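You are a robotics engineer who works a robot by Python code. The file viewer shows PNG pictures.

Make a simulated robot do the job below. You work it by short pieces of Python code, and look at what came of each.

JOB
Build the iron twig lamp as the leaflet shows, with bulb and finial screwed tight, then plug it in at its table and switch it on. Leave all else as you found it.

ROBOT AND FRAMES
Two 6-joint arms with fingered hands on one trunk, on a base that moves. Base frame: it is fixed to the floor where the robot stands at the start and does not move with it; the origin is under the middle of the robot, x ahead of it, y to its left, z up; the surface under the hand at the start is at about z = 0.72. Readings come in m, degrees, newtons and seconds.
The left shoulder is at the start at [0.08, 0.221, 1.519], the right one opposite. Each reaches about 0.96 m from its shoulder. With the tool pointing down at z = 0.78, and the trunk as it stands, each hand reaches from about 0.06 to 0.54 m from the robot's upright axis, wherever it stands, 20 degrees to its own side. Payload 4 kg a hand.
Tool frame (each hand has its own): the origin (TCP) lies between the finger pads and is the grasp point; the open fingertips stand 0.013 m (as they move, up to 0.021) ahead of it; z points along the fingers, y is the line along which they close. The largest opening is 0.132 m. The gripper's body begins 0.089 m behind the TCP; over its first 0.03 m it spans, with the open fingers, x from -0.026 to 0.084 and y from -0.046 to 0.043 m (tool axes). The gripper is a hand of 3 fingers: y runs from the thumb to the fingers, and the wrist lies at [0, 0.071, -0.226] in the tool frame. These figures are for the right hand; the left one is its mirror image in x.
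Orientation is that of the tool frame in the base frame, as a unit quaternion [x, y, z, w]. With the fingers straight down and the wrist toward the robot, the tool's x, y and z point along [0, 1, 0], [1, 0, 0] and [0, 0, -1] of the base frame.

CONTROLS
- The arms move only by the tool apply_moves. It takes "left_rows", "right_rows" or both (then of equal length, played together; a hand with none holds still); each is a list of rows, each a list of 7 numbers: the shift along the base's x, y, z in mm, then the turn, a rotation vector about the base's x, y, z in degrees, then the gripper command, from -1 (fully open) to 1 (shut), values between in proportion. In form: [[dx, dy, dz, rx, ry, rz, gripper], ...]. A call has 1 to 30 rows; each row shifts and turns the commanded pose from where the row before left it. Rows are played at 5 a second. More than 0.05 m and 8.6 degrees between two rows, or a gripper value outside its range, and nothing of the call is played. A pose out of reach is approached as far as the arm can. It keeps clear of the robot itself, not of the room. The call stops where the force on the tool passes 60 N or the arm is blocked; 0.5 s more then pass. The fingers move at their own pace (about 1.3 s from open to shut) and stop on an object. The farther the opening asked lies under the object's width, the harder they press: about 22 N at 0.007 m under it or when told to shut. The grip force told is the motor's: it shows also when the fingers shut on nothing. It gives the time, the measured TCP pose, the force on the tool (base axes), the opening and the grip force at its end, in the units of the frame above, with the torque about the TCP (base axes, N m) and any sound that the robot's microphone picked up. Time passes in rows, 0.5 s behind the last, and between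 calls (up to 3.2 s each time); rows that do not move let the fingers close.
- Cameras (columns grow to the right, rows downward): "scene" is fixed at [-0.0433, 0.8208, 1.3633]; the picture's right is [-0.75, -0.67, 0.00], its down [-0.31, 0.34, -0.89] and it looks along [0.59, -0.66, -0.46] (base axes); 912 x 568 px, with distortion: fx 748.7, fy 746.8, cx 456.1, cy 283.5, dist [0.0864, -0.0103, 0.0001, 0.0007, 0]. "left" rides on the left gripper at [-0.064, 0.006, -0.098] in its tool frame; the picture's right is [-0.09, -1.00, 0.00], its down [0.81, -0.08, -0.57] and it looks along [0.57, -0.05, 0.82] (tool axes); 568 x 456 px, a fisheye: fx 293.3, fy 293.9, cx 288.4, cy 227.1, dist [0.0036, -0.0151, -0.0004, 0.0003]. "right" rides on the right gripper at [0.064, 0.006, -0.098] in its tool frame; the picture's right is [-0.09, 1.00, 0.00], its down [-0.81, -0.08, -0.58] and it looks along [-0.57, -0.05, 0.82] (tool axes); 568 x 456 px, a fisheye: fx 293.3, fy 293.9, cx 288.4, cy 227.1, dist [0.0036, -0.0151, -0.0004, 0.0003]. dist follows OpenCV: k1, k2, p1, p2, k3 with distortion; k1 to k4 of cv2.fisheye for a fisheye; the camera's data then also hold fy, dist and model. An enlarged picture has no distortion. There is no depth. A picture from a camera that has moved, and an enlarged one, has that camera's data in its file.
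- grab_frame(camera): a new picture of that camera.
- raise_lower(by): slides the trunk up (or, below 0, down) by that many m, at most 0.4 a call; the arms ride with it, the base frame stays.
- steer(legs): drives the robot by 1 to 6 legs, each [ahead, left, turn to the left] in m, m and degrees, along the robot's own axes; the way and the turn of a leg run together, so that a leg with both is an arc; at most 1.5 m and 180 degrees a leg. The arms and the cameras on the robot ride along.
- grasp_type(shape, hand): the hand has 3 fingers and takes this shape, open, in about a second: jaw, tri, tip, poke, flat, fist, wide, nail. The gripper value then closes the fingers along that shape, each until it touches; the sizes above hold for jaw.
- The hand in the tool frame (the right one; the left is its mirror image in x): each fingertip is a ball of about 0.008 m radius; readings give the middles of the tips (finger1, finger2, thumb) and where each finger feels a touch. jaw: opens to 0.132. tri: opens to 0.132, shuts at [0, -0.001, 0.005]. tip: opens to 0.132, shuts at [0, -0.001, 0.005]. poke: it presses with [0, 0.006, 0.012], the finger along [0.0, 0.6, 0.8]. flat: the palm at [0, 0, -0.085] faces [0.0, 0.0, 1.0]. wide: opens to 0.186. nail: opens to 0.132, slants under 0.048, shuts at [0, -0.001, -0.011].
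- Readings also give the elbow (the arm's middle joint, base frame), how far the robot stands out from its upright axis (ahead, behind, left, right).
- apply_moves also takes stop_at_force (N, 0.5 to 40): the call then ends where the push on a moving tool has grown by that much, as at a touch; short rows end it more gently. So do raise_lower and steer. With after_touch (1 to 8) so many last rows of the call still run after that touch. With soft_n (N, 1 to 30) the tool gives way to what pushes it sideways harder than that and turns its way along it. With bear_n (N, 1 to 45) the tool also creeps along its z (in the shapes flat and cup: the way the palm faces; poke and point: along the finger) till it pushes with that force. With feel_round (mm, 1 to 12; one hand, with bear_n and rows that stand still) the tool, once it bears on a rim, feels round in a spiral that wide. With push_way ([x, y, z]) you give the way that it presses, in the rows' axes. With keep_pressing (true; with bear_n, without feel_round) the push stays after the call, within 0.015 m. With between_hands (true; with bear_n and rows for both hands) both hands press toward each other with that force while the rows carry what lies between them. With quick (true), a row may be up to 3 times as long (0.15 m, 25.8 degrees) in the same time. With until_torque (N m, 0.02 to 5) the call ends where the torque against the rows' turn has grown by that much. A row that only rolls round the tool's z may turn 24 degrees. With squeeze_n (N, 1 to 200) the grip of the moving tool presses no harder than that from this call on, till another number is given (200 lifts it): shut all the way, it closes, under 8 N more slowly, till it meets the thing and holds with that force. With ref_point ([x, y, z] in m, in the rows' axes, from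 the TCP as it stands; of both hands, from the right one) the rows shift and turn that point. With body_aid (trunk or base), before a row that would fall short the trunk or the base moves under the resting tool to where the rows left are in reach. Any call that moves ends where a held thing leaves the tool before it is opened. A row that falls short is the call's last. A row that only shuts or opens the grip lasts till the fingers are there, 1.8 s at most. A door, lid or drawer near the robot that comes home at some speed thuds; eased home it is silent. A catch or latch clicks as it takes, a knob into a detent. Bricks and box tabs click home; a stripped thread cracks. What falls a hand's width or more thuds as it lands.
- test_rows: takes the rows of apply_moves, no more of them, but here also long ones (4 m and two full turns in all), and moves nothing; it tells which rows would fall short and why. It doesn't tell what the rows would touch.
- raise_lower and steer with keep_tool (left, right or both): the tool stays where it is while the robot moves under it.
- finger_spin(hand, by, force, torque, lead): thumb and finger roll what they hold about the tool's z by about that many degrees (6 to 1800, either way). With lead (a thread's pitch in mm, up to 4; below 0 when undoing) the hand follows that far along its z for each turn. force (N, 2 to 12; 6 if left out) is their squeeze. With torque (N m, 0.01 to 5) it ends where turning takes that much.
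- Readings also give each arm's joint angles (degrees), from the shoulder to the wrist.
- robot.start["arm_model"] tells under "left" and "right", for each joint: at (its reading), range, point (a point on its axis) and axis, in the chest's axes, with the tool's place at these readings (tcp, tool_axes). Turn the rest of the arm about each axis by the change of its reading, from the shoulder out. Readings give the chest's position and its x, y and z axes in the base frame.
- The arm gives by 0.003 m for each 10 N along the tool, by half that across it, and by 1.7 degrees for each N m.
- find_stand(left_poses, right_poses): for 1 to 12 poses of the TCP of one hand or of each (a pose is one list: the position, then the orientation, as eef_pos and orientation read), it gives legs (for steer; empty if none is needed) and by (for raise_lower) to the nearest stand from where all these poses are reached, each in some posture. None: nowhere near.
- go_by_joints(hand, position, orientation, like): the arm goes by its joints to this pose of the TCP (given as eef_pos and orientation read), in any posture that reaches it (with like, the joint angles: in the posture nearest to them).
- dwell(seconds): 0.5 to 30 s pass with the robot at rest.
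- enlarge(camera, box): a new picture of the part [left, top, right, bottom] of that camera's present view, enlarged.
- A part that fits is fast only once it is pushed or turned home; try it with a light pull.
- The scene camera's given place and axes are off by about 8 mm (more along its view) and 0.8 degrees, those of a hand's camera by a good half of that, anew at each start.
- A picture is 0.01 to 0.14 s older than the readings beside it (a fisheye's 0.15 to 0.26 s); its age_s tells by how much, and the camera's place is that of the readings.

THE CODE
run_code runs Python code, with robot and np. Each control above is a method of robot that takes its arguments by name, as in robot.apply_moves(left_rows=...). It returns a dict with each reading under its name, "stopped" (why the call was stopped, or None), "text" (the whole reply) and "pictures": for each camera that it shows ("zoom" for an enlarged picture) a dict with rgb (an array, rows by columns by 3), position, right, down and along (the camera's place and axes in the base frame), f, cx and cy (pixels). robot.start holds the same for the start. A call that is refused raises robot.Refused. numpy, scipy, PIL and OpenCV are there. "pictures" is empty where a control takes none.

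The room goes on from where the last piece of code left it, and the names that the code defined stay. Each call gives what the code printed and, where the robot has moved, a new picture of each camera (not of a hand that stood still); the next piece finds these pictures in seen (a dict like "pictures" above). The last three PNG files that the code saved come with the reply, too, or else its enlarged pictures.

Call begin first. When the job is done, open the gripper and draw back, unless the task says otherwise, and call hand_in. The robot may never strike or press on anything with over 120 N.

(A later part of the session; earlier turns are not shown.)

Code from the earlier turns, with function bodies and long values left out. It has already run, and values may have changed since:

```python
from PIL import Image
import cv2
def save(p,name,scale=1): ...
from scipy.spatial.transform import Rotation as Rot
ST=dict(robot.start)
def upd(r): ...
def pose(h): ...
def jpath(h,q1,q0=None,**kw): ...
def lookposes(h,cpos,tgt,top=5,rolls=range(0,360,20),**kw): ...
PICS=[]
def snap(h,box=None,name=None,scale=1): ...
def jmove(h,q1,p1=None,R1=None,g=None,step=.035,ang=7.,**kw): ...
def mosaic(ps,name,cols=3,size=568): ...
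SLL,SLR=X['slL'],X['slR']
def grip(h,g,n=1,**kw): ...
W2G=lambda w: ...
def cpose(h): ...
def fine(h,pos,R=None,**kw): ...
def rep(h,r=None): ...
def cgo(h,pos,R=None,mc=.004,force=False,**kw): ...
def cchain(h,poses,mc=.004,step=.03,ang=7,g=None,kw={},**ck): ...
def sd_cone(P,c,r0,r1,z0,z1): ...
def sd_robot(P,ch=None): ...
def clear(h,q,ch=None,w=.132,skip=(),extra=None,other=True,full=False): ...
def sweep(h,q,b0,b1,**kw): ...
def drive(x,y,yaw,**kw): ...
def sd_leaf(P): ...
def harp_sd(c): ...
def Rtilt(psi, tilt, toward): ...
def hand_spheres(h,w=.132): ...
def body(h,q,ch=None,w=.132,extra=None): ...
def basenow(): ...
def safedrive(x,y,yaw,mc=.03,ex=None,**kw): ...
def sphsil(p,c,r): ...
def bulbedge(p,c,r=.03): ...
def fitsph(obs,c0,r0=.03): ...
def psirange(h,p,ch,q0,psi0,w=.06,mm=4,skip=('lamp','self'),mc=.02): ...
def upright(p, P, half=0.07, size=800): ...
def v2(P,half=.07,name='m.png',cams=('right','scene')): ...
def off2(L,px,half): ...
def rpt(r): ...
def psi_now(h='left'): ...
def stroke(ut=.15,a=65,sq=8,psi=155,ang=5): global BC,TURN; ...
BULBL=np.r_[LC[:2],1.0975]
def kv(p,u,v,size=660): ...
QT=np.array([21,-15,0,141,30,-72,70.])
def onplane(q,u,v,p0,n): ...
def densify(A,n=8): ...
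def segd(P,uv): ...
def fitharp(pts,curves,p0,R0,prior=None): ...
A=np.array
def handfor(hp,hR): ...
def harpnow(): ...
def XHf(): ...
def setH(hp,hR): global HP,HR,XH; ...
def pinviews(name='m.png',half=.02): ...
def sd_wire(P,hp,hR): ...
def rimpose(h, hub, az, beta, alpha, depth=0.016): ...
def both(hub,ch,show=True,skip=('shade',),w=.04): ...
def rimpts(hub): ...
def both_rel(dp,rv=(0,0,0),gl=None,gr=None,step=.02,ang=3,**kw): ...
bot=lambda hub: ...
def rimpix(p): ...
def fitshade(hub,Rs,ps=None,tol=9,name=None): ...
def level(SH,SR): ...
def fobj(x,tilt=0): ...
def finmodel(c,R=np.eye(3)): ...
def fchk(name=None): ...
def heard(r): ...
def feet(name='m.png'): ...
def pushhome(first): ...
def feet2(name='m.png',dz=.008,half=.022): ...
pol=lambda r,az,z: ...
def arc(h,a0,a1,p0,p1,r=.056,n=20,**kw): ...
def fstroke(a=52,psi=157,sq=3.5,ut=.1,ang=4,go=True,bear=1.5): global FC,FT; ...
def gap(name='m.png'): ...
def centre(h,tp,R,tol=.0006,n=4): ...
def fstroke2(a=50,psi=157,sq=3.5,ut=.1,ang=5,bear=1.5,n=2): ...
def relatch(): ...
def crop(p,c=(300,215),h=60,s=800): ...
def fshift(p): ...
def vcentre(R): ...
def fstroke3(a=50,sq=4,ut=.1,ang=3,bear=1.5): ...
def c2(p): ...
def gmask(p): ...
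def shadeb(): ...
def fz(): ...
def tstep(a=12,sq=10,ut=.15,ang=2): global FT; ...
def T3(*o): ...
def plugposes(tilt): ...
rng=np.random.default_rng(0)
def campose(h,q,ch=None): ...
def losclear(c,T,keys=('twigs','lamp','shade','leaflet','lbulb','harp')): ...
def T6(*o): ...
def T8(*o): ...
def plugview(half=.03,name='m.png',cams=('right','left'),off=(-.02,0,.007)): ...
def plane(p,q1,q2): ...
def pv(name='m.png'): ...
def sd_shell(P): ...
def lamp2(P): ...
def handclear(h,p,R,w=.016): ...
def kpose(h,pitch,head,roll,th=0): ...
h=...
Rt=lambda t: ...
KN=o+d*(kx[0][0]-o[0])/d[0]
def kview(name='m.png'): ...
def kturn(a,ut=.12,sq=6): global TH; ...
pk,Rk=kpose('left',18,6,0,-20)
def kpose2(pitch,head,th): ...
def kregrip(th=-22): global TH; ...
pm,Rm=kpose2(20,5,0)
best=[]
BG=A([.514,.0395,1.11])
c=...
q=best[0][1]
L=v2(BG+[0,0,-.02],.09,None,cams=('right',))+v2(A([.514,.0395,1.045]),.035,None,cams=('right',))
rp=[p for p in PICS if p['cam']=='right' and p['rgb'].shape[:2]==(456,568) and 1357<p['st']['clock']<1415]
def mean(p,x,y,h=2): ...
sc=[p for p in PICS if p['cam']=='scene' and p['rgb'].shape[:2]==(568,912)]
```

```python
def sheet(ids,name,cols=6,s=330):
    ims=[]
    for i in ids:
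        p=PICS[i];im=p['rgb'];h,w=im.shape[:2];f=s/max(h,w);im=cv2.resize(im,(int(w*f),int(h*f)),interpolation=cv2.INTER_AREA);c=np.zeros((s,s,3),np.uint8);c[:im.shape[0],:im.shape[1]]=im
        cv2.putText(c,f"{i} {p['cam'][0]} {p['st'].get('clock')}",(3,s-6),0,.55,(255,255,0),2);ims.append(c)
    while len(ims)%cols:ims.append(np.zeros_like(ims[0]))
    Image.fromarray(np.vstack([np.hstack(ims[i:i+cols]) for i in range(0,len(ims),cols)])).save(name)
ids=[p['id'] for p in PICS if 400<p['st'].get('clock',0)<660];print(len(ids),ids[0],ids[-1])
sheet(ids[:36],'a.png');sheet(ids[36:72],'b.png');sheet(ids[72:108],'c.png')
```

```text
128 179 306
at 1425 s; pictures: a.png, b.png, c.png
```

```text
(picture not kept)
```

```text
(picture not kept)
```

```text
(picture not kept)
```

```python
q=[-9,18,0,70,131,-84,90];c=jpath('right',q,w=.09);print(c);assert c[0]>.03
r=jmove('right',q)
KN2=KN+[-.0003,-.0003,-.0012]
pm,Rm=kpose2(20,5,0)
r=cchain('left',[(pm+[-.032,0,-.007],Rm)],mc=.008,step=.006,ang=4,w=.028,kw=dict(stop_at_force=3))
for th in(-15,0,15,20):print(th,handclear('left',*kpose2(14,3,th),w=.028),handclear('left',*kpose2(14,3,th),w=.005))
pk,Rk=kpose2(14,3,-12)
r=fine('left',pk+[-.02,0,-.002],Rk,ang=3,step=.004,stop_at_force=3)
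r=fine('left',pk,Rk,ang=3,step=.004,stop_at_force=3)
h,e=centre('left',pk,Rk,tol=.0012,n=3);print(h,(1000*(cpose('left')[0]-pk)).round(1))
LK=kview()
```

```text
(0.024, 'shade')
Traceback (most recent call last):
  File "code291", line 1, in <module>
    q=[-9,18,0,70,131,-84,90];c=jpath('right',q,w=.09);print(c);assert c[0]>.03
                                                                       ^^^^^^^^
AssertionError
at 1425 s; pictures: none, as the robot has not moved
```

```python
KN2=KN+[-.0003,-.0003,-.0012]
pm,Rm=kpose2(20,5,0)
r=cchain('left',[(pm+[-.032,0,-.007],Rm)],mc=.008,step=.006,ang=4,w=.028,kw=dict(stop_at_force=3))
for th in(-15,0,15,20):print(th,handclear('left',*kpose2(14,3,th),w=.028),handclear('left',*kpose2(14,3,th),w=.005))
pk,Rk=kpose2(14,3,-12)
r=fine('left',pk+[-.02,0,-.002],Rk,ang=3,step=.004,stop_at_force=3)
r=fine('left',pk,Rk,ang=3,step=.004,stop_at_force=3)
h,e=centre('left',pk,Rk,tol=.0012,n=3);print(h,(1000*(cpose('left')[0]-pk)).round(1))
LK=kview()
```

```text
check [((0.019, 'shade'), [12.0, -12.0, 0.0, 105.0, 108.0, -49.0, -22.0])]
left p [0.4339 0.0378 1.0029] z [0.937 0.083 0.339] F [0.0, -0.3, -0.7] T [-0.02, 0.0, 0.01] w 0.0286 g 0.0 q [13, -13, 0, 106, 108, -49, -22] stop: 
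-15 {'shade': 0.0137, 'twigs': 0.0144, 'lamp': 0.0163} {'shade': 0.0142, 'twigs': 0.0143, 'lamp': 0.013}
0 {'shade': 0.0155, 'twigs': 0.026, 'lamp': 0.0178} {'shade': 0.0157, 'twigs': 0.0245, 'lamp': 0.0135}
15 {'shade': 0.0055, 'twigs': 0.0259, 'lamp': 0.0189} {'shade': 0.006, 'twigs': 0.0262, 'lamp': 0.0141}
20 {'shade': 0.0022, 'twigs': 0.0227, 'lamp': 0.0191} {'shade': 0.0029, 'twigs': 0.0222, 'lamp': 0.0143}
left p [0.4482 0.0374 1.0081] z [0.967 0.101 0.232] F [0.0, 0.5, -0.6] T [0.0, 0.01, 0.01] w 0.0286 g 0.1 q [11, -12, 0, 108, 110, -46, -9] stop: 
left p [0.4651 0.0368 1.0109] z [0.969 0.102 0.223] F [0.6, 0.1, 0.2] T [0.0, 0.0, -0.02] w 0.0286 g 0.0 q [10, -10, 0, 106, 109, -45, -8] stop: 
[] [-0.  -0.1  0. ]
at 1430 s; pictures: scene, left, m.png
```

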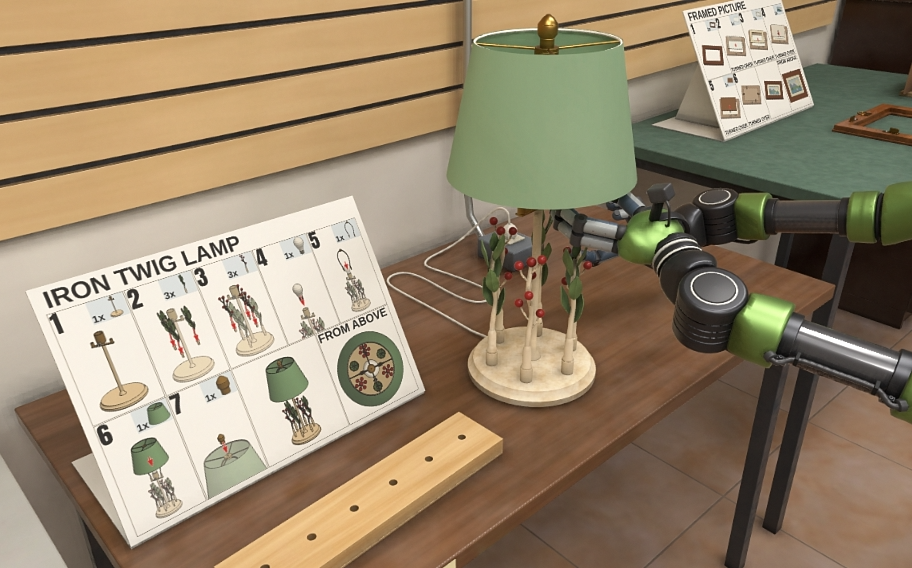

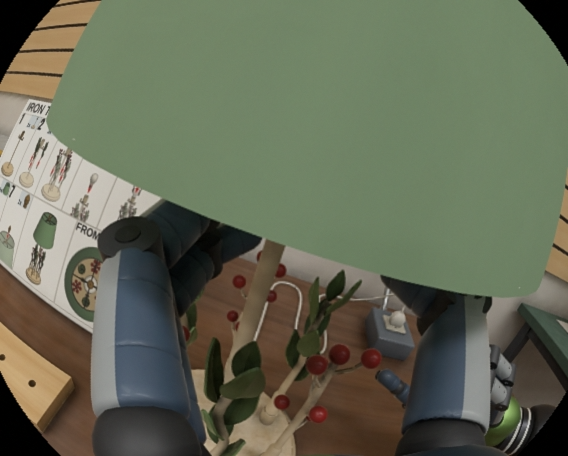

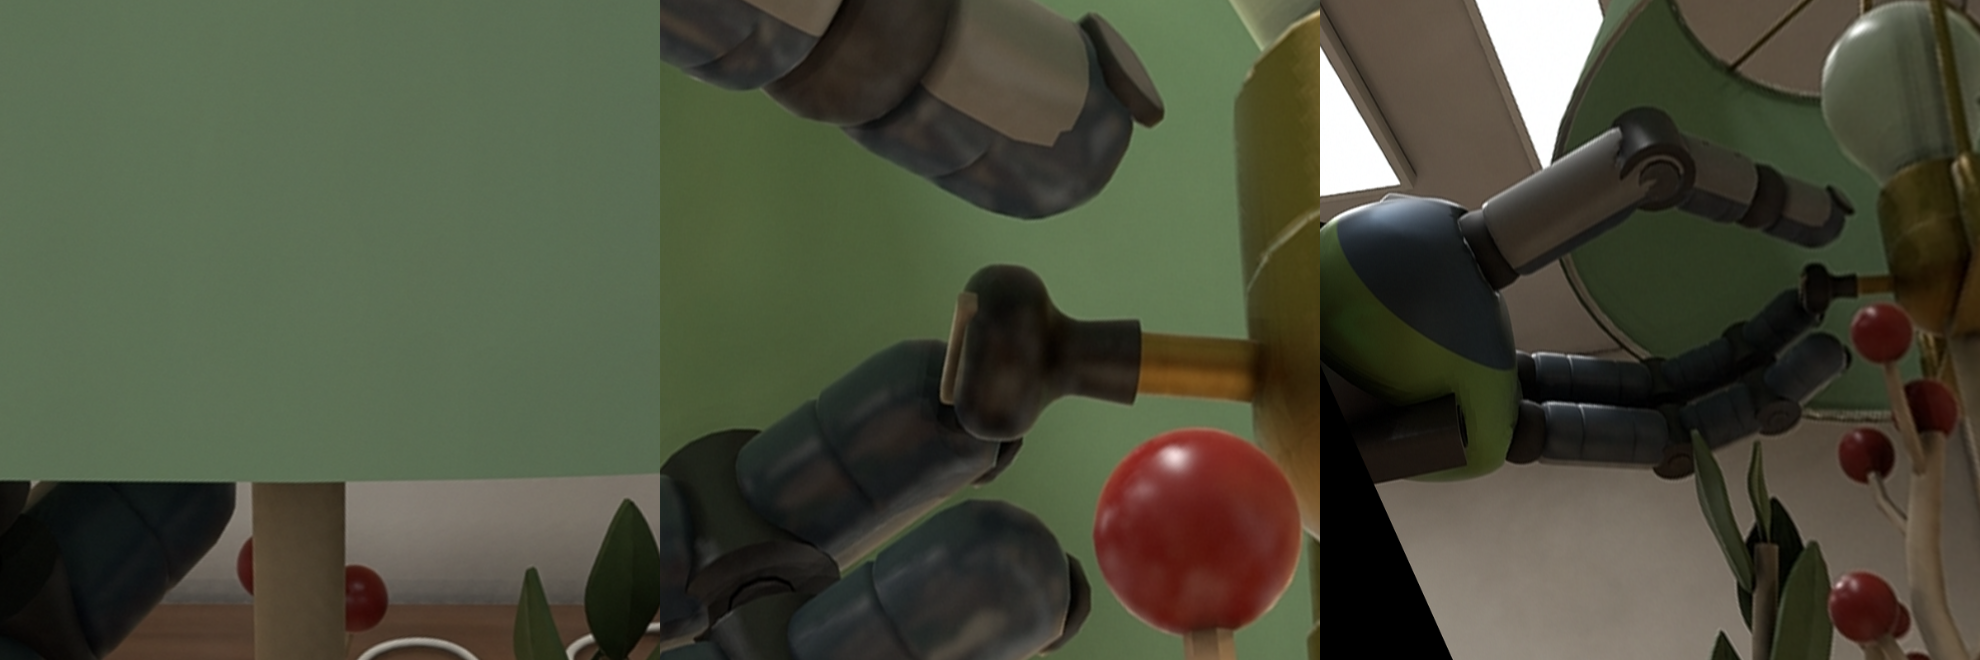

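```python
r=grip('left',1,2,squeeze_n=3,soft_n=1.5);print(heard(r))
r=grip('left',1,2,squeeze_n=13,soft_n=1.5);rep('left');TH=-12
def kz():return v2(KN,.02,None,cams=('right',))[0]
L=[kz()]
for i in range(3):
    r=kturn(8,sq=13,ut=.15);r=upd(robot.dwell(seconds=1.5));print('   mean',ST['left_contact_force'],ST['left_torque'],heard(r));L.append(kz())
mosaic(L,'m.png',4,490)
```

```text
[]
left p [0.4648 0.0368 1.0113] z [0.969 0.102 0.223] F [-1.3, 0.3, 0.4] T [0.0, 0.02, -0.02] w 0.0044 g 9.3 q [10, -10, 0, 106, 109, -45, -8] stop: 
    > left_touch: [[-0.0065, 0.0066, 0.0061], [0.0073, 0.0086, 0.0049], [-0.0003, -0.0047, 0.0061]]
left p [0.4652 0.0367 1.0107] z [0.969 0.069 0.238] F [0.4, 0.1, 3.0] T [-0.08, -0.03, -0.01] w 0.005 g 13.2 q [12, -9, 0, 107, 101, -48, -8] stop: 
    > left_touch: [[-0.0061, 0.0055, 0.0051], [0.0069, 0.0079, 0.0057], [0.0015, -0.0052, 0.005]]
turned [ 8.  -0.1 -0.1] TH -4.0 {'shade': 0.0186, 'twigs': 0.0213, 'lamp': 0.0147}
   mean [0.7, -1.4, 0.7] [-0.11, -0.02, -0.04] []
left p [0.4663 0.0355 1.0107] z [0.969 0.03  0.246] F [0.4, -0.7, -0.9] T [-0.06, 0.02, -0.02] w 0.0054 g 13.0 q [13, -9, 0, 108, 93, -51, -8] stop: 
    > left_touch: [[-0.0058, 0.0059, 0.0047], [0.0078, 0.0065, 0.0039], [-0.0002, -0.0058, 0.0041]]
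turned [ 8.4 -0.  -0.2] TH 4.4 {'shade': 0.0129, 'twigs': 0.0272, 'lamp': 0.0136}
   mean [1.8, -1.0, 0.9] [-0.08, -0.01, -0.03] []
left p [0.4643 0.0357 1.0086] z [ 0.969 -0.002  0.247] F [0.4, -1.7, -0.2] T [-0.11, -0.05, -0.06] w 0.0054 g 13.2 q [14, -9, 0, 109, 86, -53, -8] stop: 
    > left_touch: [[-0.0066, 0.005, 0.0046], [0.0063, 0.0072, 0.0048], [0.0009, -0.0047, 0.0047]]
turned [7.6 0.  0.1] TH 12.0 {'shade': 0.0091, 'twigs': 0.0285, 'lamp': 0.0158}
   mean [0.0, -1.6, 0.2] [-0.13, 0.01, -0.04] []
at 1441 s; pictures: scene, left, m.png
```

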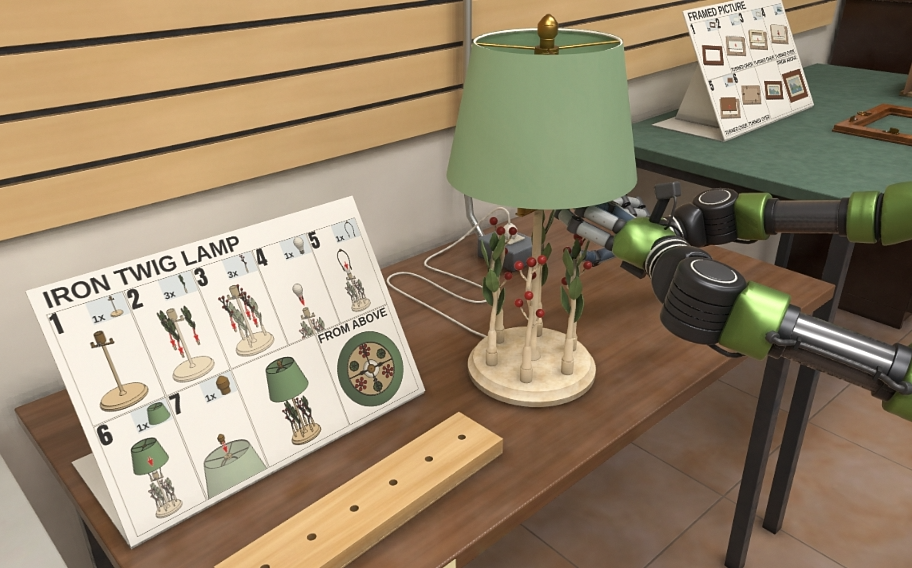

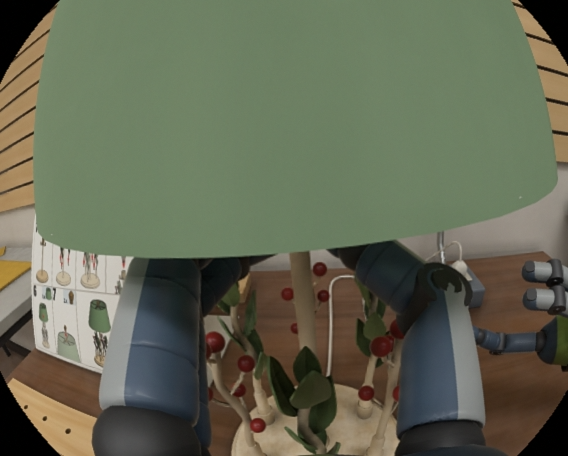

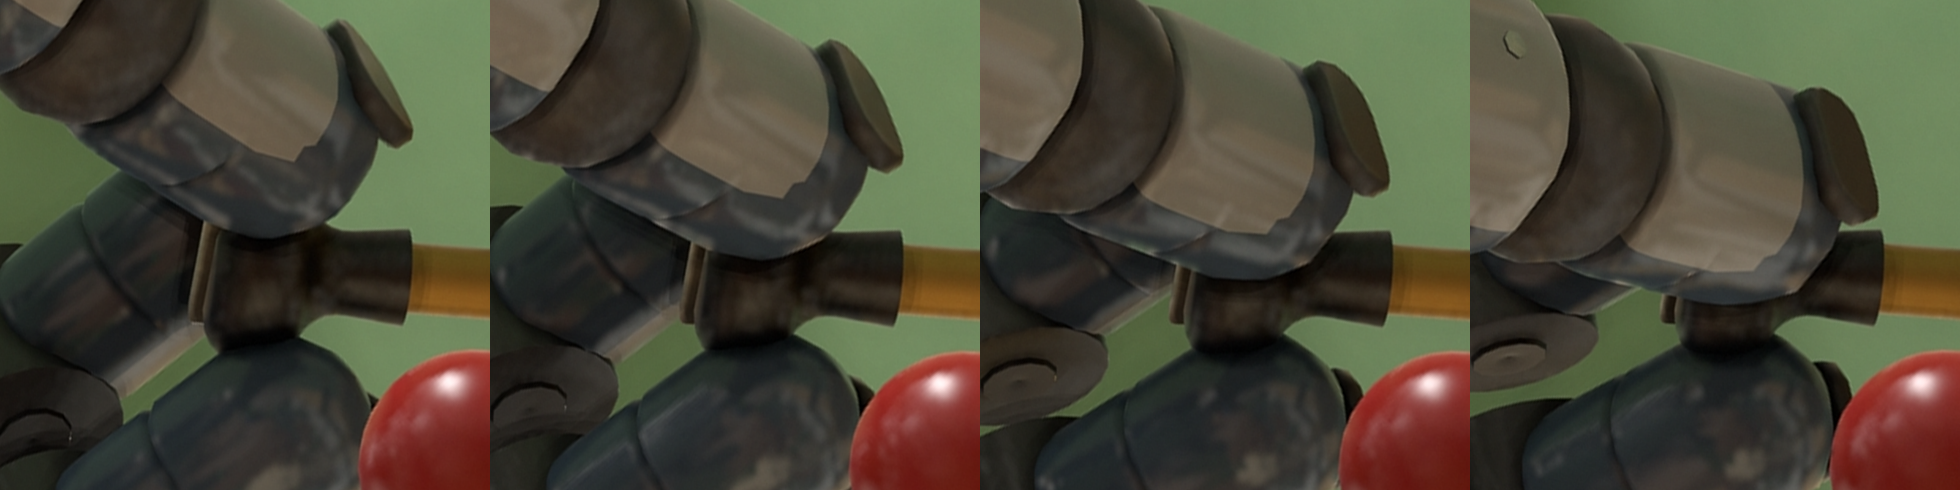

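```python
r=grip('left',W2G(.028),1,squeeze_n=7);rpt(r)
pm,Rm=kpose2(20,5,0);r=fine('left',pm,Rm,ang=4,step=.003,stop_at_force=3)
r=cchain('left',[(pm+[-.032,0,-.007],Rm),(A([.40,.037,.992]),Rm)],mc=.002,step=.006,ang=4,w=.028,kw=dict(stop_at_force=3))
print([k for k in ST.keys()])
last=None
for p in PICS:
    s=p['st']
    if 485<s.get('clock',0)<605 and s['clock']!=last:
        last=s['clock'];q=Rot.from_quat(s['left_orientation']).as_matrix()
        print(p['id'],s['clock'],s['left_eef_pos'],'psi',round(np.degrees(np.arctan2(q[1,1],q[0,1]))),'F',s['left_contact_force'],'T',s['left_torque'],'w',s['left_width'],'g',s['left_grasp_force'],s.get('heard'),(s.get('stopped') or '')[:50])
ims=[PICS[i]['rgb'] for i in (217,220,223,227,234,238,242,245)]
Image.fromarray(np.vstack([np.hstack([cv2.resize(im[:,228:684],(480,598)) for im in ims[k:k+4]]) for k in(0,4)])).save('m.png')
```

```text
>> left joints allow a turn about the tool's z of: [240.0, -80.0]
left p [0.4676 0.0368 1.0102] z [0.936 0.079 0.343] F [-0.7, 0.4, -0.3] T [0.01, 0.0, 0.01] w 0.0297 g 0.1 q [11, -8, 0, 103, 107, -48, -21] stop: 
  check [((0.003, 'lamp'), [12.0, -12.0, 0.0, 106.0, 107.0, -49.0, -22.0]), ((0.019, 'shade'), [14.0, -18.0, 0.0, 108.0, 109.0, -51.0, -25.0])]
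left p [0.3998 0.0366 0.9906] z [0.936 0.088 0.342] F [-0.3, -0.1, -0.2] T [0.01, -0.02, 0.0] w 0.0297 g 0.1 q [14, -18, 0, 108, 110, -51, -26] stop: 
['stopped', 'text', 'clock', 'left_eef_pos', 'left_orientation', 'left_contact_force', 'left_torque', 'left_width', 'left_grasp_force', 'left_shape', 'left_fingertips', 'left_joint angles', 'left_elbow', 'right_eef_pos', 'right_orientation', 'right_contact_force', 'right_torque', 'right_width', 'right_grasp_force', 'right_shape', 'right_fingertips', 'right_joint angles', 'right_elbow', 'trunk travel left (down, up)', 'robot x, y, heading', 'stands out', 'chest position', 'chest axes', 'pictures', 'arm_model', 'left hand out of reach, approached as far as the arm can', "left joints allow a turn about the tool's z of", 'right hand out of reach, approached as far as the arm can', "right joints allow a turn about the tool's z of", 'left_mean force', 'right_mean force', 'left_touch', 'stopped in row 8 (left hand)', 'heard', 'stopped in row 6 (left hand)', 'stopped in row 7 (left hand)', 'stopped in row 11 (left hand)', 'stopped in row 5 (left hand)', 'right_touch', 'stopped in row 9 (left hand)', 'stopped in row 10 (left hand)', 'stopped in row 13 (left hand)', 'fingers rolled', 'strokes', 'stopped in row 3 (left hand)', 'stopped in row 7 (right hand)']
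212 493.2 [0.514, 0.0394, 1.1517] psi 125 F [0.4, 0.6, -0.8] T [0.01, -0.02, -0.02] w 0.0511 g 7.9 snap 
215 494.3 [0.5133, 0.038, 1.1214] psi 125 F [-1.1, -0.3, -0.3] T [0.02, 0.02, 0.02] w 0.0511 g 8.1 snap 
218 497.4 [0.5111, 0.0381, 1.1027] psi 125 F [1.5, -0.7, -1.5] T [-0.03, -0.01, 0.02] w 0.0513 g 8.2 snap stopped in row 10 (left hand): the force on the to
221 499.6 [0.5121, 0.0386, 1.102] psi 93 F [0.7, 0.4, 2.0] T [-0.02, -0.01, 0.03] w 0.051 g 8.5 snap 
224 500.9 [0.5119, 0.0388, 1.1015] psi 93 F [0.6, 0.3, -1.3] T [-0.02, -0.02, 0.01] w 0.0693 g 0.0 snap 
225 546.2 [0.5126, 0.0397, 1.098] psi 115 F [0.6, 0.1, 0.4] T [-0.01, 0.0, 0.0] w 0.0627 g 0.1 snap 
228 546.8 [0.5126, 0.0397, 1.098] psi 115 F [0.0, 0.5, 0.1] T [-0.01, -0.03, 0.02] w 0.0709 g 0.1 snap 
229 554.6 [0.5126, 0.0391, 1.0995] psi 90 F [0.0, 0.0, 0.2] T [-0.04, 0.04, 0.01] w 0.071 g 0.1 snap 
230 563.1 [0.5115, 0.0411, 1.1013] psi 90 F [0.5, 0.0, -0.4] T [-0.01, 0.01, 0.02] w 0.0718 g 0.1 snap 
231 571.8 [0.51, 0.039, 1.0991] psi 90 F [-0.7, 0.9, 0.7] T [-0.01, -0.01, 0.0] w 0.0729 g 0.0 snap 
232 578.9 [0.5122, 0.0403, 1.0974] psi 90 F [-1.0, 0.7, -0.1] T [0.02, 0.01, 0.01] w 0.0496 g 8.0 snap 
235 580.2 [0.512, 0.0404, 1.0976] psi 90 F [-0.4, -0.9, 0.2] T [0.0, 0.01, -0.02] w 0.0715 g 0.0 snap 
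236 587.3 [0.5123, 0.0383, 1.0963] psi 95 F [-3.9, -0.9, -1.3] T [0.01, 0.01, 0.11] w 0.0487 g 8.4 snap 
239 588.8 [0.5124, 0.0379, 1.0965] psi 95 F [-0.2, -0.7, -0.1] T [0.04, 0.0, 0.01] w 0.0712 g 0.1 snap 
240 597.6 [0.5134, 0.039, 1.1011] psi 122 F [0.1, -1.1, -1.6] T [0.08, 0.05, 0.29] w 0.0511 g 11.7 snap 
243 603.5 [0.5097, 0.0398, 1.1765] psi 122 F [0.8, -0.1, -0.1] T [-0.02, 0.01, -0.01] w 0.09 g 0.1 snap
at 1448 s; pictures: scene, left, m.png
```

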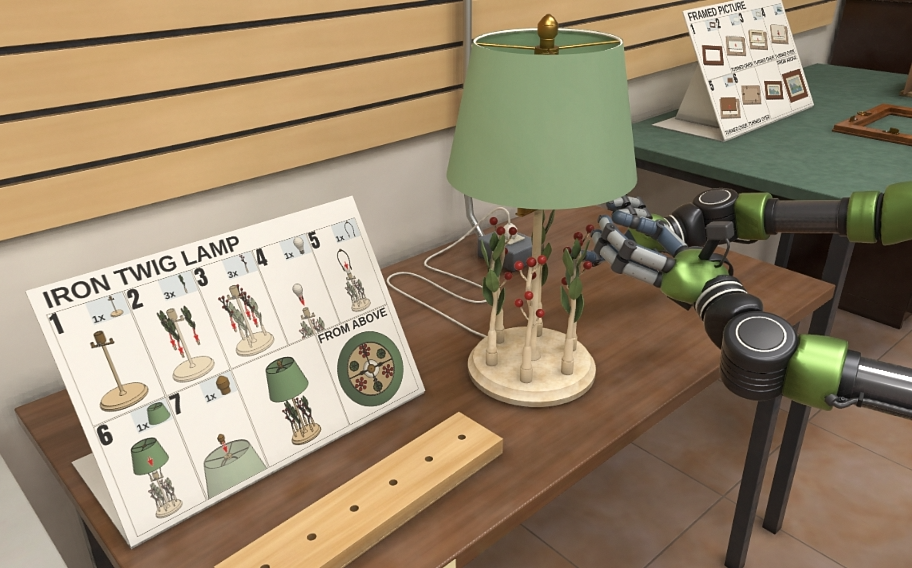

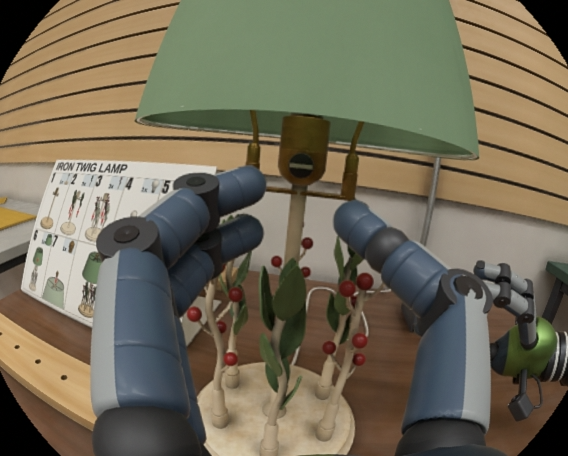

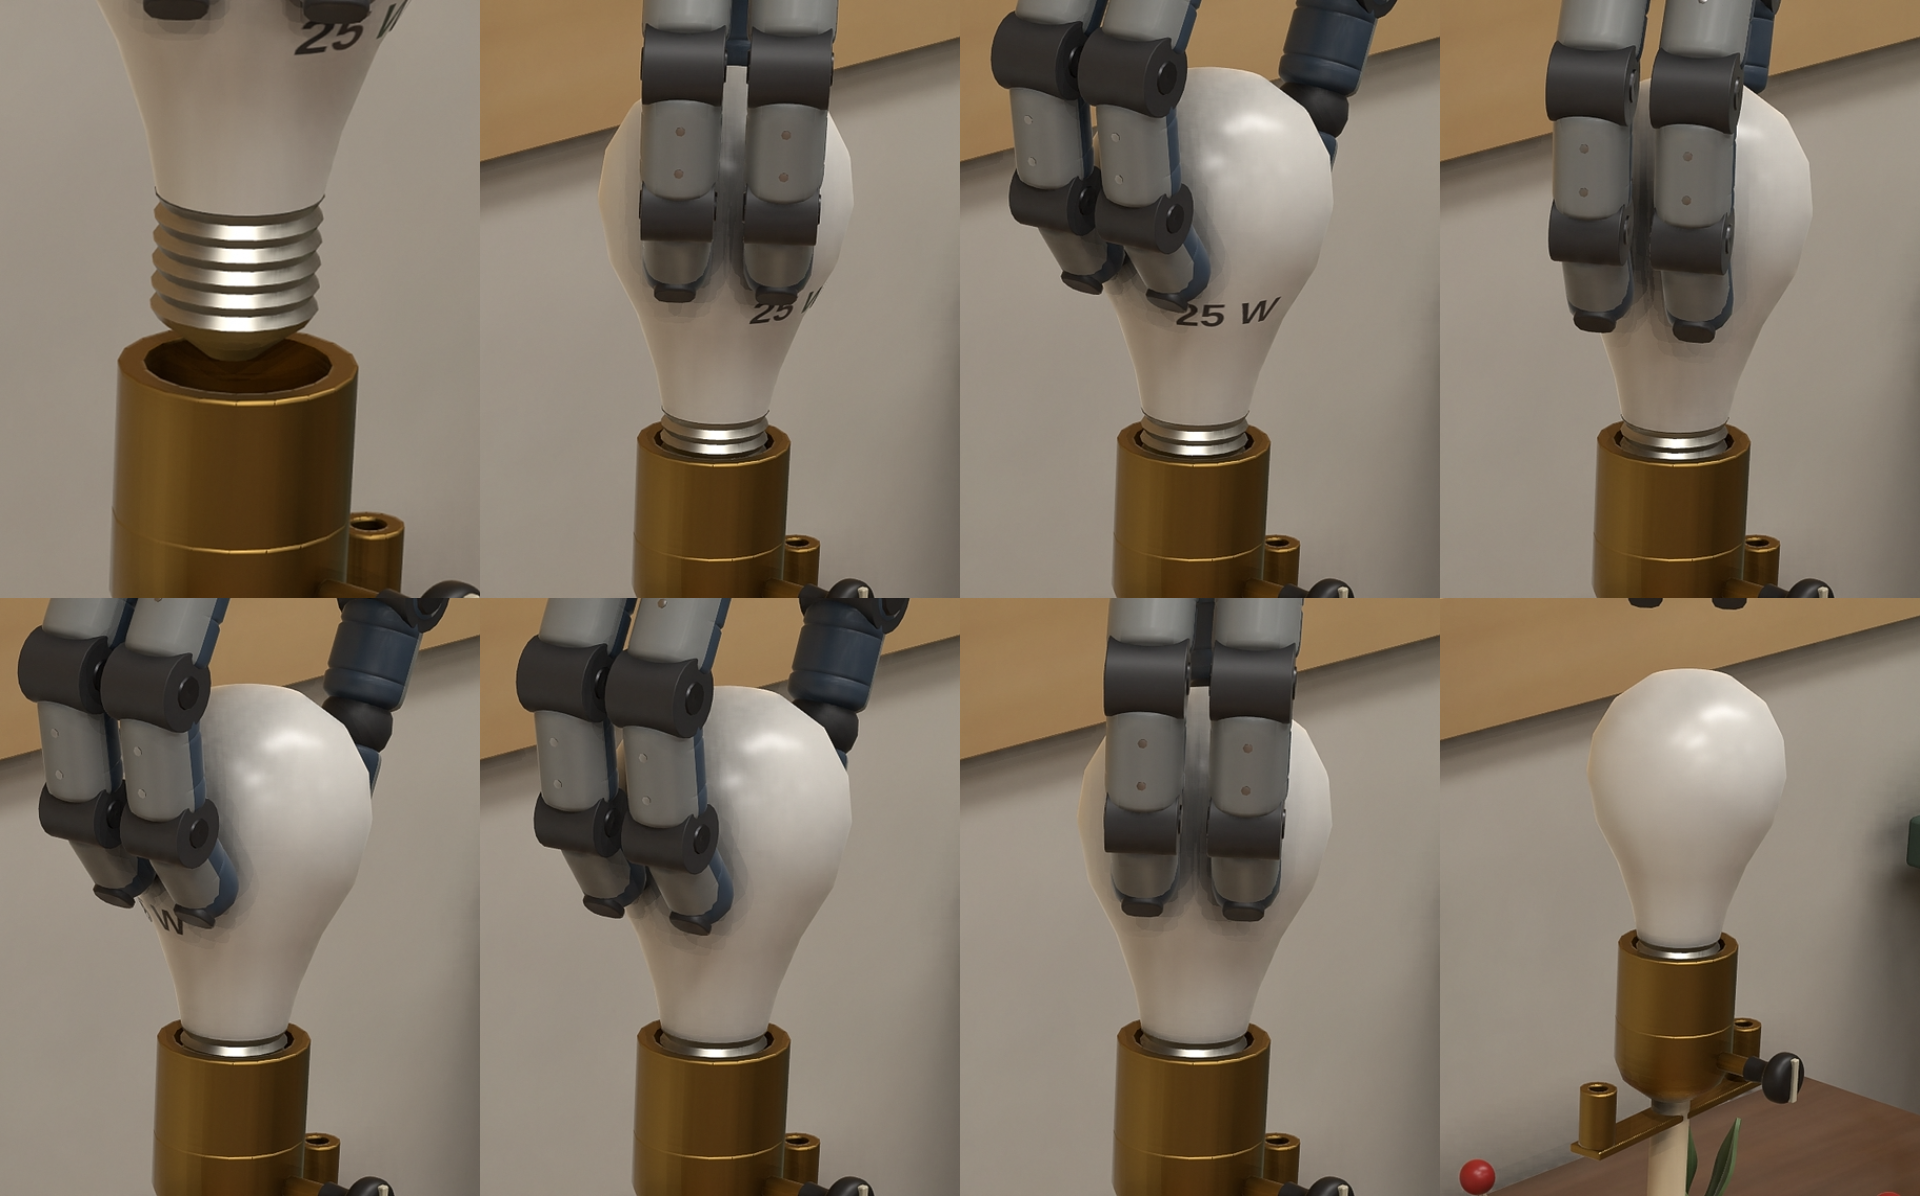

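```python
p,R=pose('right')
r=cgo('right',p+[-.06,-.12,.03],None,step=.02,mc=.03)
c=jpath('right',QT,w=.09);print(c);assert c[0]>.04
r=jmove('right',QT)
VIEWS=[]
def look(cp,tg,name=None):
    o=[k for k in lookposes('right',cp,tg,top=12,w=.09) if k['path'][0]>.04 and k['q'][5]<0]
    k=o[0];r=jmove('right',k['q'],k['p'],k['R']);a=snap('right',None,name,2);VIEWS.append(a);return a
import io,contextlib
for cp,tg in (([.2,-.45,1.15],[.3,-2,1.1]),([.15,-.42,.75],[.6,.1,.55])):
    print(cp,tg)
    o=lookposes('right',cp,tg,top=5,w=.09)
```

```text
check {'ok': True, 'clear': (0.072, 'twigs'), 'margin': np.float64(52.3), 'jump': 3, 'q': array([   5.2,   10.1,    0. ,   77.9,   72.3,  -60.5, -112.6])}
right p [ 0.46   -0.2453  0.9205] z [0.267 0.908 0.322] F [0.3, -0.9, -0.2] T [-0.04, 0.0, -0.02] w 0.0885 g 0.0 q [5, 10, 0, 78, 73, -60, -113] stop: 
(0.11, 'table2')
right p [ 0.3383 -0.5537  1.0054] z [ 0.742 -0.5   -0.447] F [-0.1, 1.0, 0.2] T [-0.01, -0.05, -0.02] w 0.0885 g 0.1 q [21, -15, 0, 142, 30, -72, 70] stop: 
[0.2, -0.45, 1.15] [0.3, -2, 1.1]
340 [ 0.21  -0.567  1.148] [-10. -31.   0. 141. -82. -48. 119.] (0.178, 'self') 6 112 (0.101, 'table2')
0 [ 0.21  -0.567  1.149] [-10. -25.   0. 132.  76.  49. -31.] (0.207, 'self') 15 121 (0.145, 'table2')
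20 [ 0.209 -0.567  1.149] [ -9. -18.   0. 125.  59.  56.  -6.] (0.217, 'table2') 22 128 (0.143, 'table2')
340 [ 0.21  -0.567  1.148] [-10. -31.   0. 141.  98.  48. -61.] (0.178, 'self') 6 131 (0.149, 'table2')
0 [ 0.21  -0.567  1.149] [ -10.  -25.    0.  132. -104.  -49.  149.] (0.207, 'self') 15 134 (0.082, 'table2')
[0.15, -0.42, 0.75] [0.6, 0.1, 0.55]
60 [ 0.225 -0.335  0.72 ] [  18.  -15.    0.   52.  128. -102.  -13.] (0.031, 'table') 13 97 (-0.02, 'table')
140 [ 0.226 -0.337  0.717] [-22. -36.   0. 101.  47.  28. 161.] (0.027, 'table') 11 100 (0.02, 'table')
80 [ 0.226 -0.336  0.72 ] [  3. -23.   0.  66. 150. -82.  -3.] (0.045, 'table') 14 119 (0.007, 'table')
320 [ 0.221 -0.333  0.718] [  28.    3.    0.   52.   52. -109.  -90.] (0.018, 'table') 6 160 (-0.034, 'table')
140 [ 0.226 -0.337  0.717] [ -22.  -36.    0.  101. -133.  -28.  -19.] (0.026, 'table') 30 164 (0.026, 'table')
at 1455 s; pictures: scene, right
```

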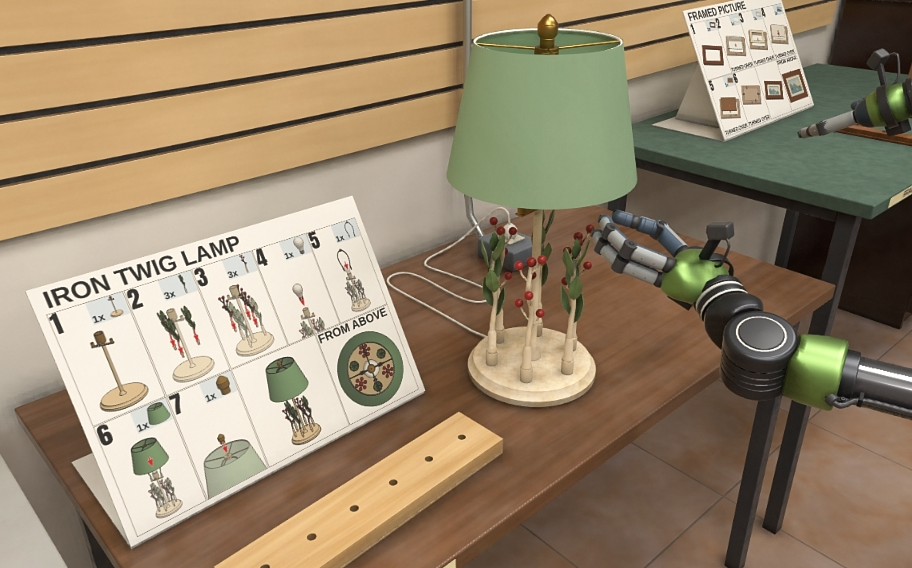

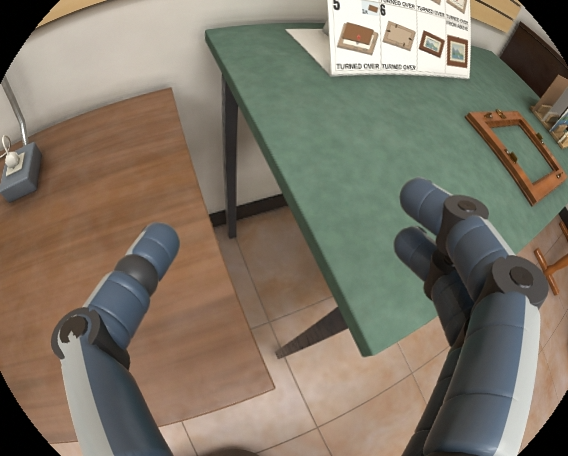

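```python
cand_q=[]
for az in (-70,-130,180,120):
    best=None
    for i in range(15000):
        q=A([rng.uniform(-10,45),rng.uniform(10,60),0,rng.uniform(100,140),rng.uniform(-100,150),rng.uniform(-108,-25),rng.uniform(-160,160)])
        c,Rc,p,R=campose('right',q)
        if c[2]<1.3 or p[2]<1.3 or c[1]>-.25:continue
        v=Rc.T@A([np.cos(np.radians(az)),np.sin(np.radians(az)),-.1])
        s=np.linalg.norm(v-[0,-.3,.95])
        if best is None or s<best[0]:
            if clear('right',q,w=.09)[0]>.08:best=(s,q.round(),c.round(2),v.round(2))
    print(az,best);cand_q.append(best[1])
q0=A(ST['right_joint angles'])
for q in cand_q:print(jpath('right',q,q0=q0,w=.09));q0=q
```

```text
-70 (np.float64(0.0151856735391084), array([  6.,  57.,   0., 137., -42., -67., 118.]), array([ 0.2 , -0.57,  1.59]), array([-0.01, -0.31,  0.96]))
-130 (np.float64(0.04197416170803948), array([ 34.,  50.,   0., 106., -55., -85.,  82.]), array([ 0.31, -0.84,  1.46]), array([-0.04, -0.32,  0.95]))
180 (np.float64(0.07454266775159288), array([ 45.,  24.,   0., 136., -92., -99.,  77.]), array([ 0.04, -0.75,  1.36]), array([-0.06, -0.26,  0.97]))
120 (np.float64(0.02891147682085329), array([ -2.,  37.,   0., 109., 122., -71., 136.]), array([ 0.42, -0.26,  1.36]), array([-0.03, -0.29,  0.96]))
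(0.146, 'table2')
(0.187, 'table2')
(0.164, 'table2')
(0.08, 'table2')
at 1455 s; pictures: none, as the robot has not moved
```

```python
for q,n in zip(cand_q[:3],'abc'):
    c=jpath('right',q,w=.09);assert c[0]>.08
    r=jmove('right',q)
    if 'out of reach' in r['text'] or r['stopped']:break
    a=snap('right');VIEWS.append(a)
    u=upright(a,A(a['position'])+2*(A(a['along'])-.25*A(a['down'])),2.2,1000);save(u,n+'.png')
```

```text
right p [ 0.2742 -0.6606  1.5606] z [ 0.105 -0.991  0.077] F [0.0, -0.1, 0.0] T [0.01, -0.02, -0.01] w 0.0885 g 0.2 q [6, 57, 0, 138, -42, -68, 117] stop: 
right p [ 0.2315 -0.9142  1.4152] z [-0.573 -0.8    0.178] F [0.6, 0.5, -0.1] T [-0.01, -0.02, -0.04] w 0.0885 g 0.1 q [35, 50, 0, 107, -54, -85, 81] stop: 
right p [-0.0677 -0.7388  1.3187] z [-0.965 -0.09   0.247] F [-0.2, 0.4, 0.1] T [0.0, -0.01, -0.01] w 0.0885 g 0.0 q [46, 24, 0, 137, -92, -99, 77] stop:
at 1466 s; pictures: scene, right, a.png, b.png, c.png
```

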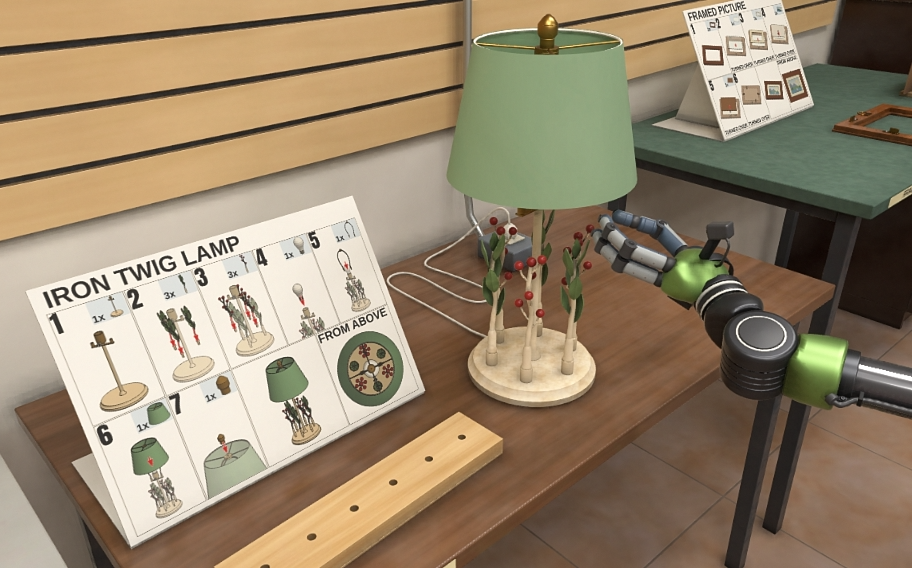

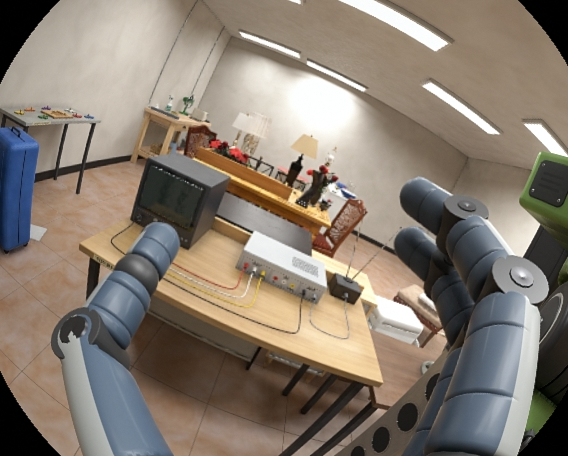

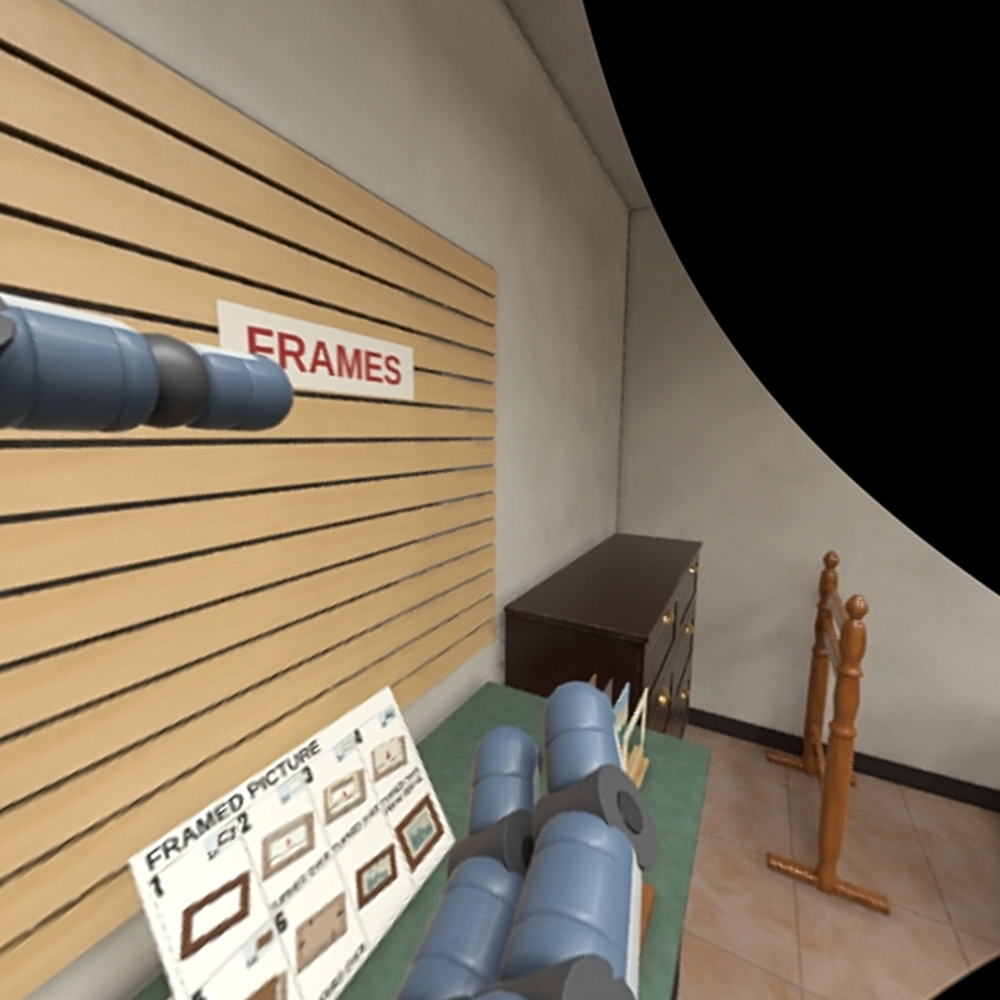

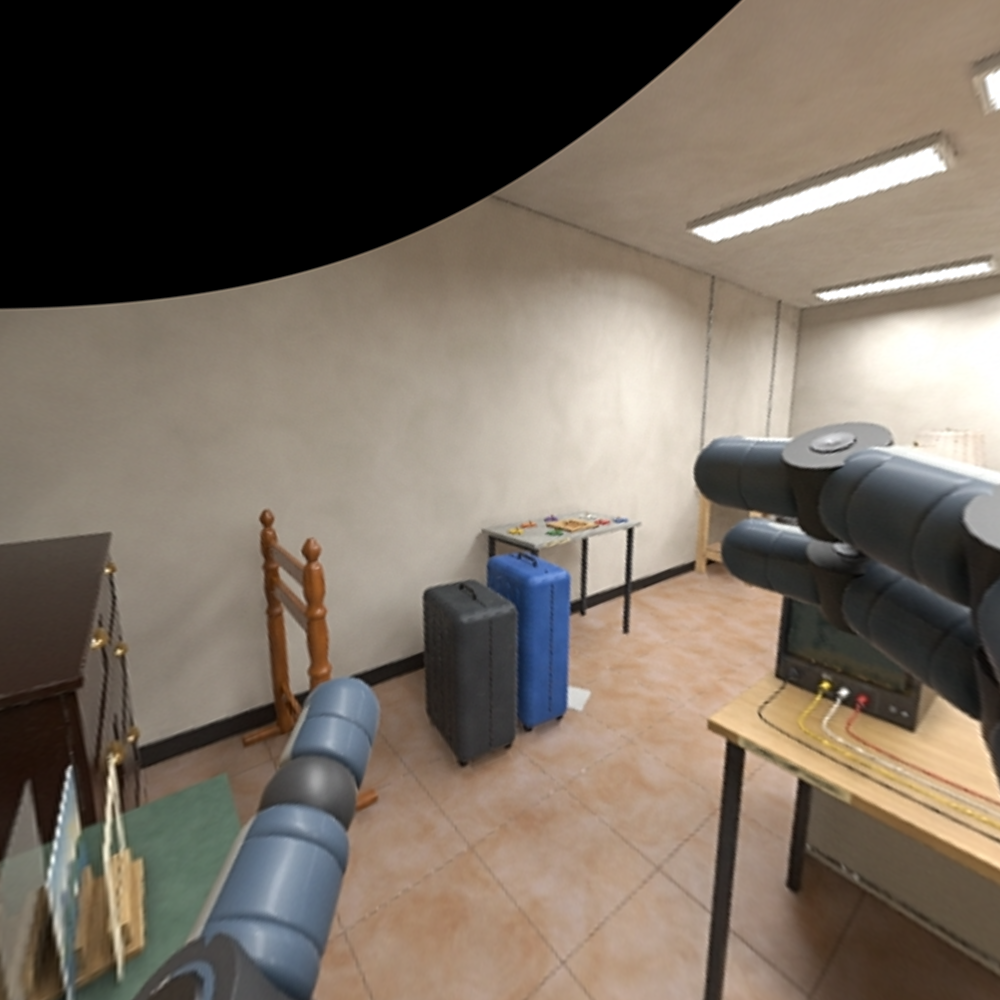

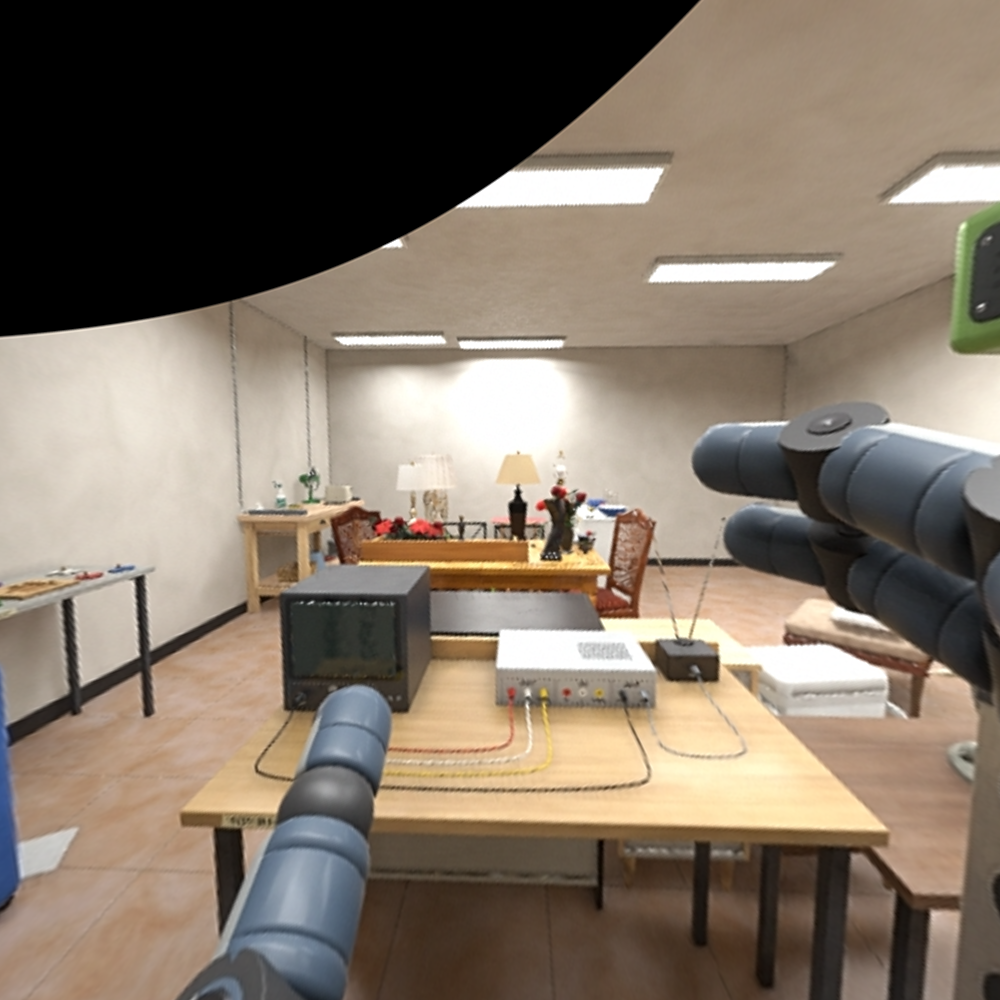

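```python
for q in (cand_q[1],cand_q[0],QT):
    c=jpath('right',q,w=.09);assert c[0]>.08
    r=jmove('right',q);assert not r['stopped'] and 'out of reach' not in r['text']
q=[-8,12,0,76,131,-80,90];c=jpath('right',q,w=.09);print(c,campose('right',q)[0]);assert c[0]>.045
r=jmove('right',q)
L=v2(A([.5,.04,1.04]),.06,None,cams=('right',))+v2(SLR+[0,0,.006],.016,None,cams=('right','left'))
mosaic(L,'m.png',3,660)
```

```text
right p [ 0.2338 -0.9127  1.4137] z [-0.575 -0.799  0.177] F [0.3, 0.7, 0.6] T [-0.02, 0.01, 0.04] w 0.0885 g 0.0 q [34, 50, 0, 107, -54, -86, 81] stop: 
right p [ 0.2749 -0.6635  1.56  ] z [ 0.107 -0.991  0.08 ] F [-0.5, 0.1, 0.2] T [0.03, 0.02, -0.02] w 0.0885 g 0.1 q [6, 57, 0, 138, -41, -68, 118] stop: 
right p [ 0.3396 -0.5534  1.0022] z [ 0.74  -0.503 -0.447] F [0.7, -0.7, 0.0] T [0.0, 0.0, 0.02] w 0.0885 g 0.0 q [21, -15, 0, 141, 30, -72, 70] stop: 
(0.071, 'shade') [ 0.4437 -0.2276  0.9669]
right p [ 0.3823 -0.1302  0.9871] z [0.008 1.    0.008] F [-0.3, -0.6, -0.1] T [0.03, -0.01, -0.02] w 0.0885 g 0.0 q [-8, 11, 0, 78, 131, -80, 90] stop:
at 1483 s; pictures: scene, right, m.png
```

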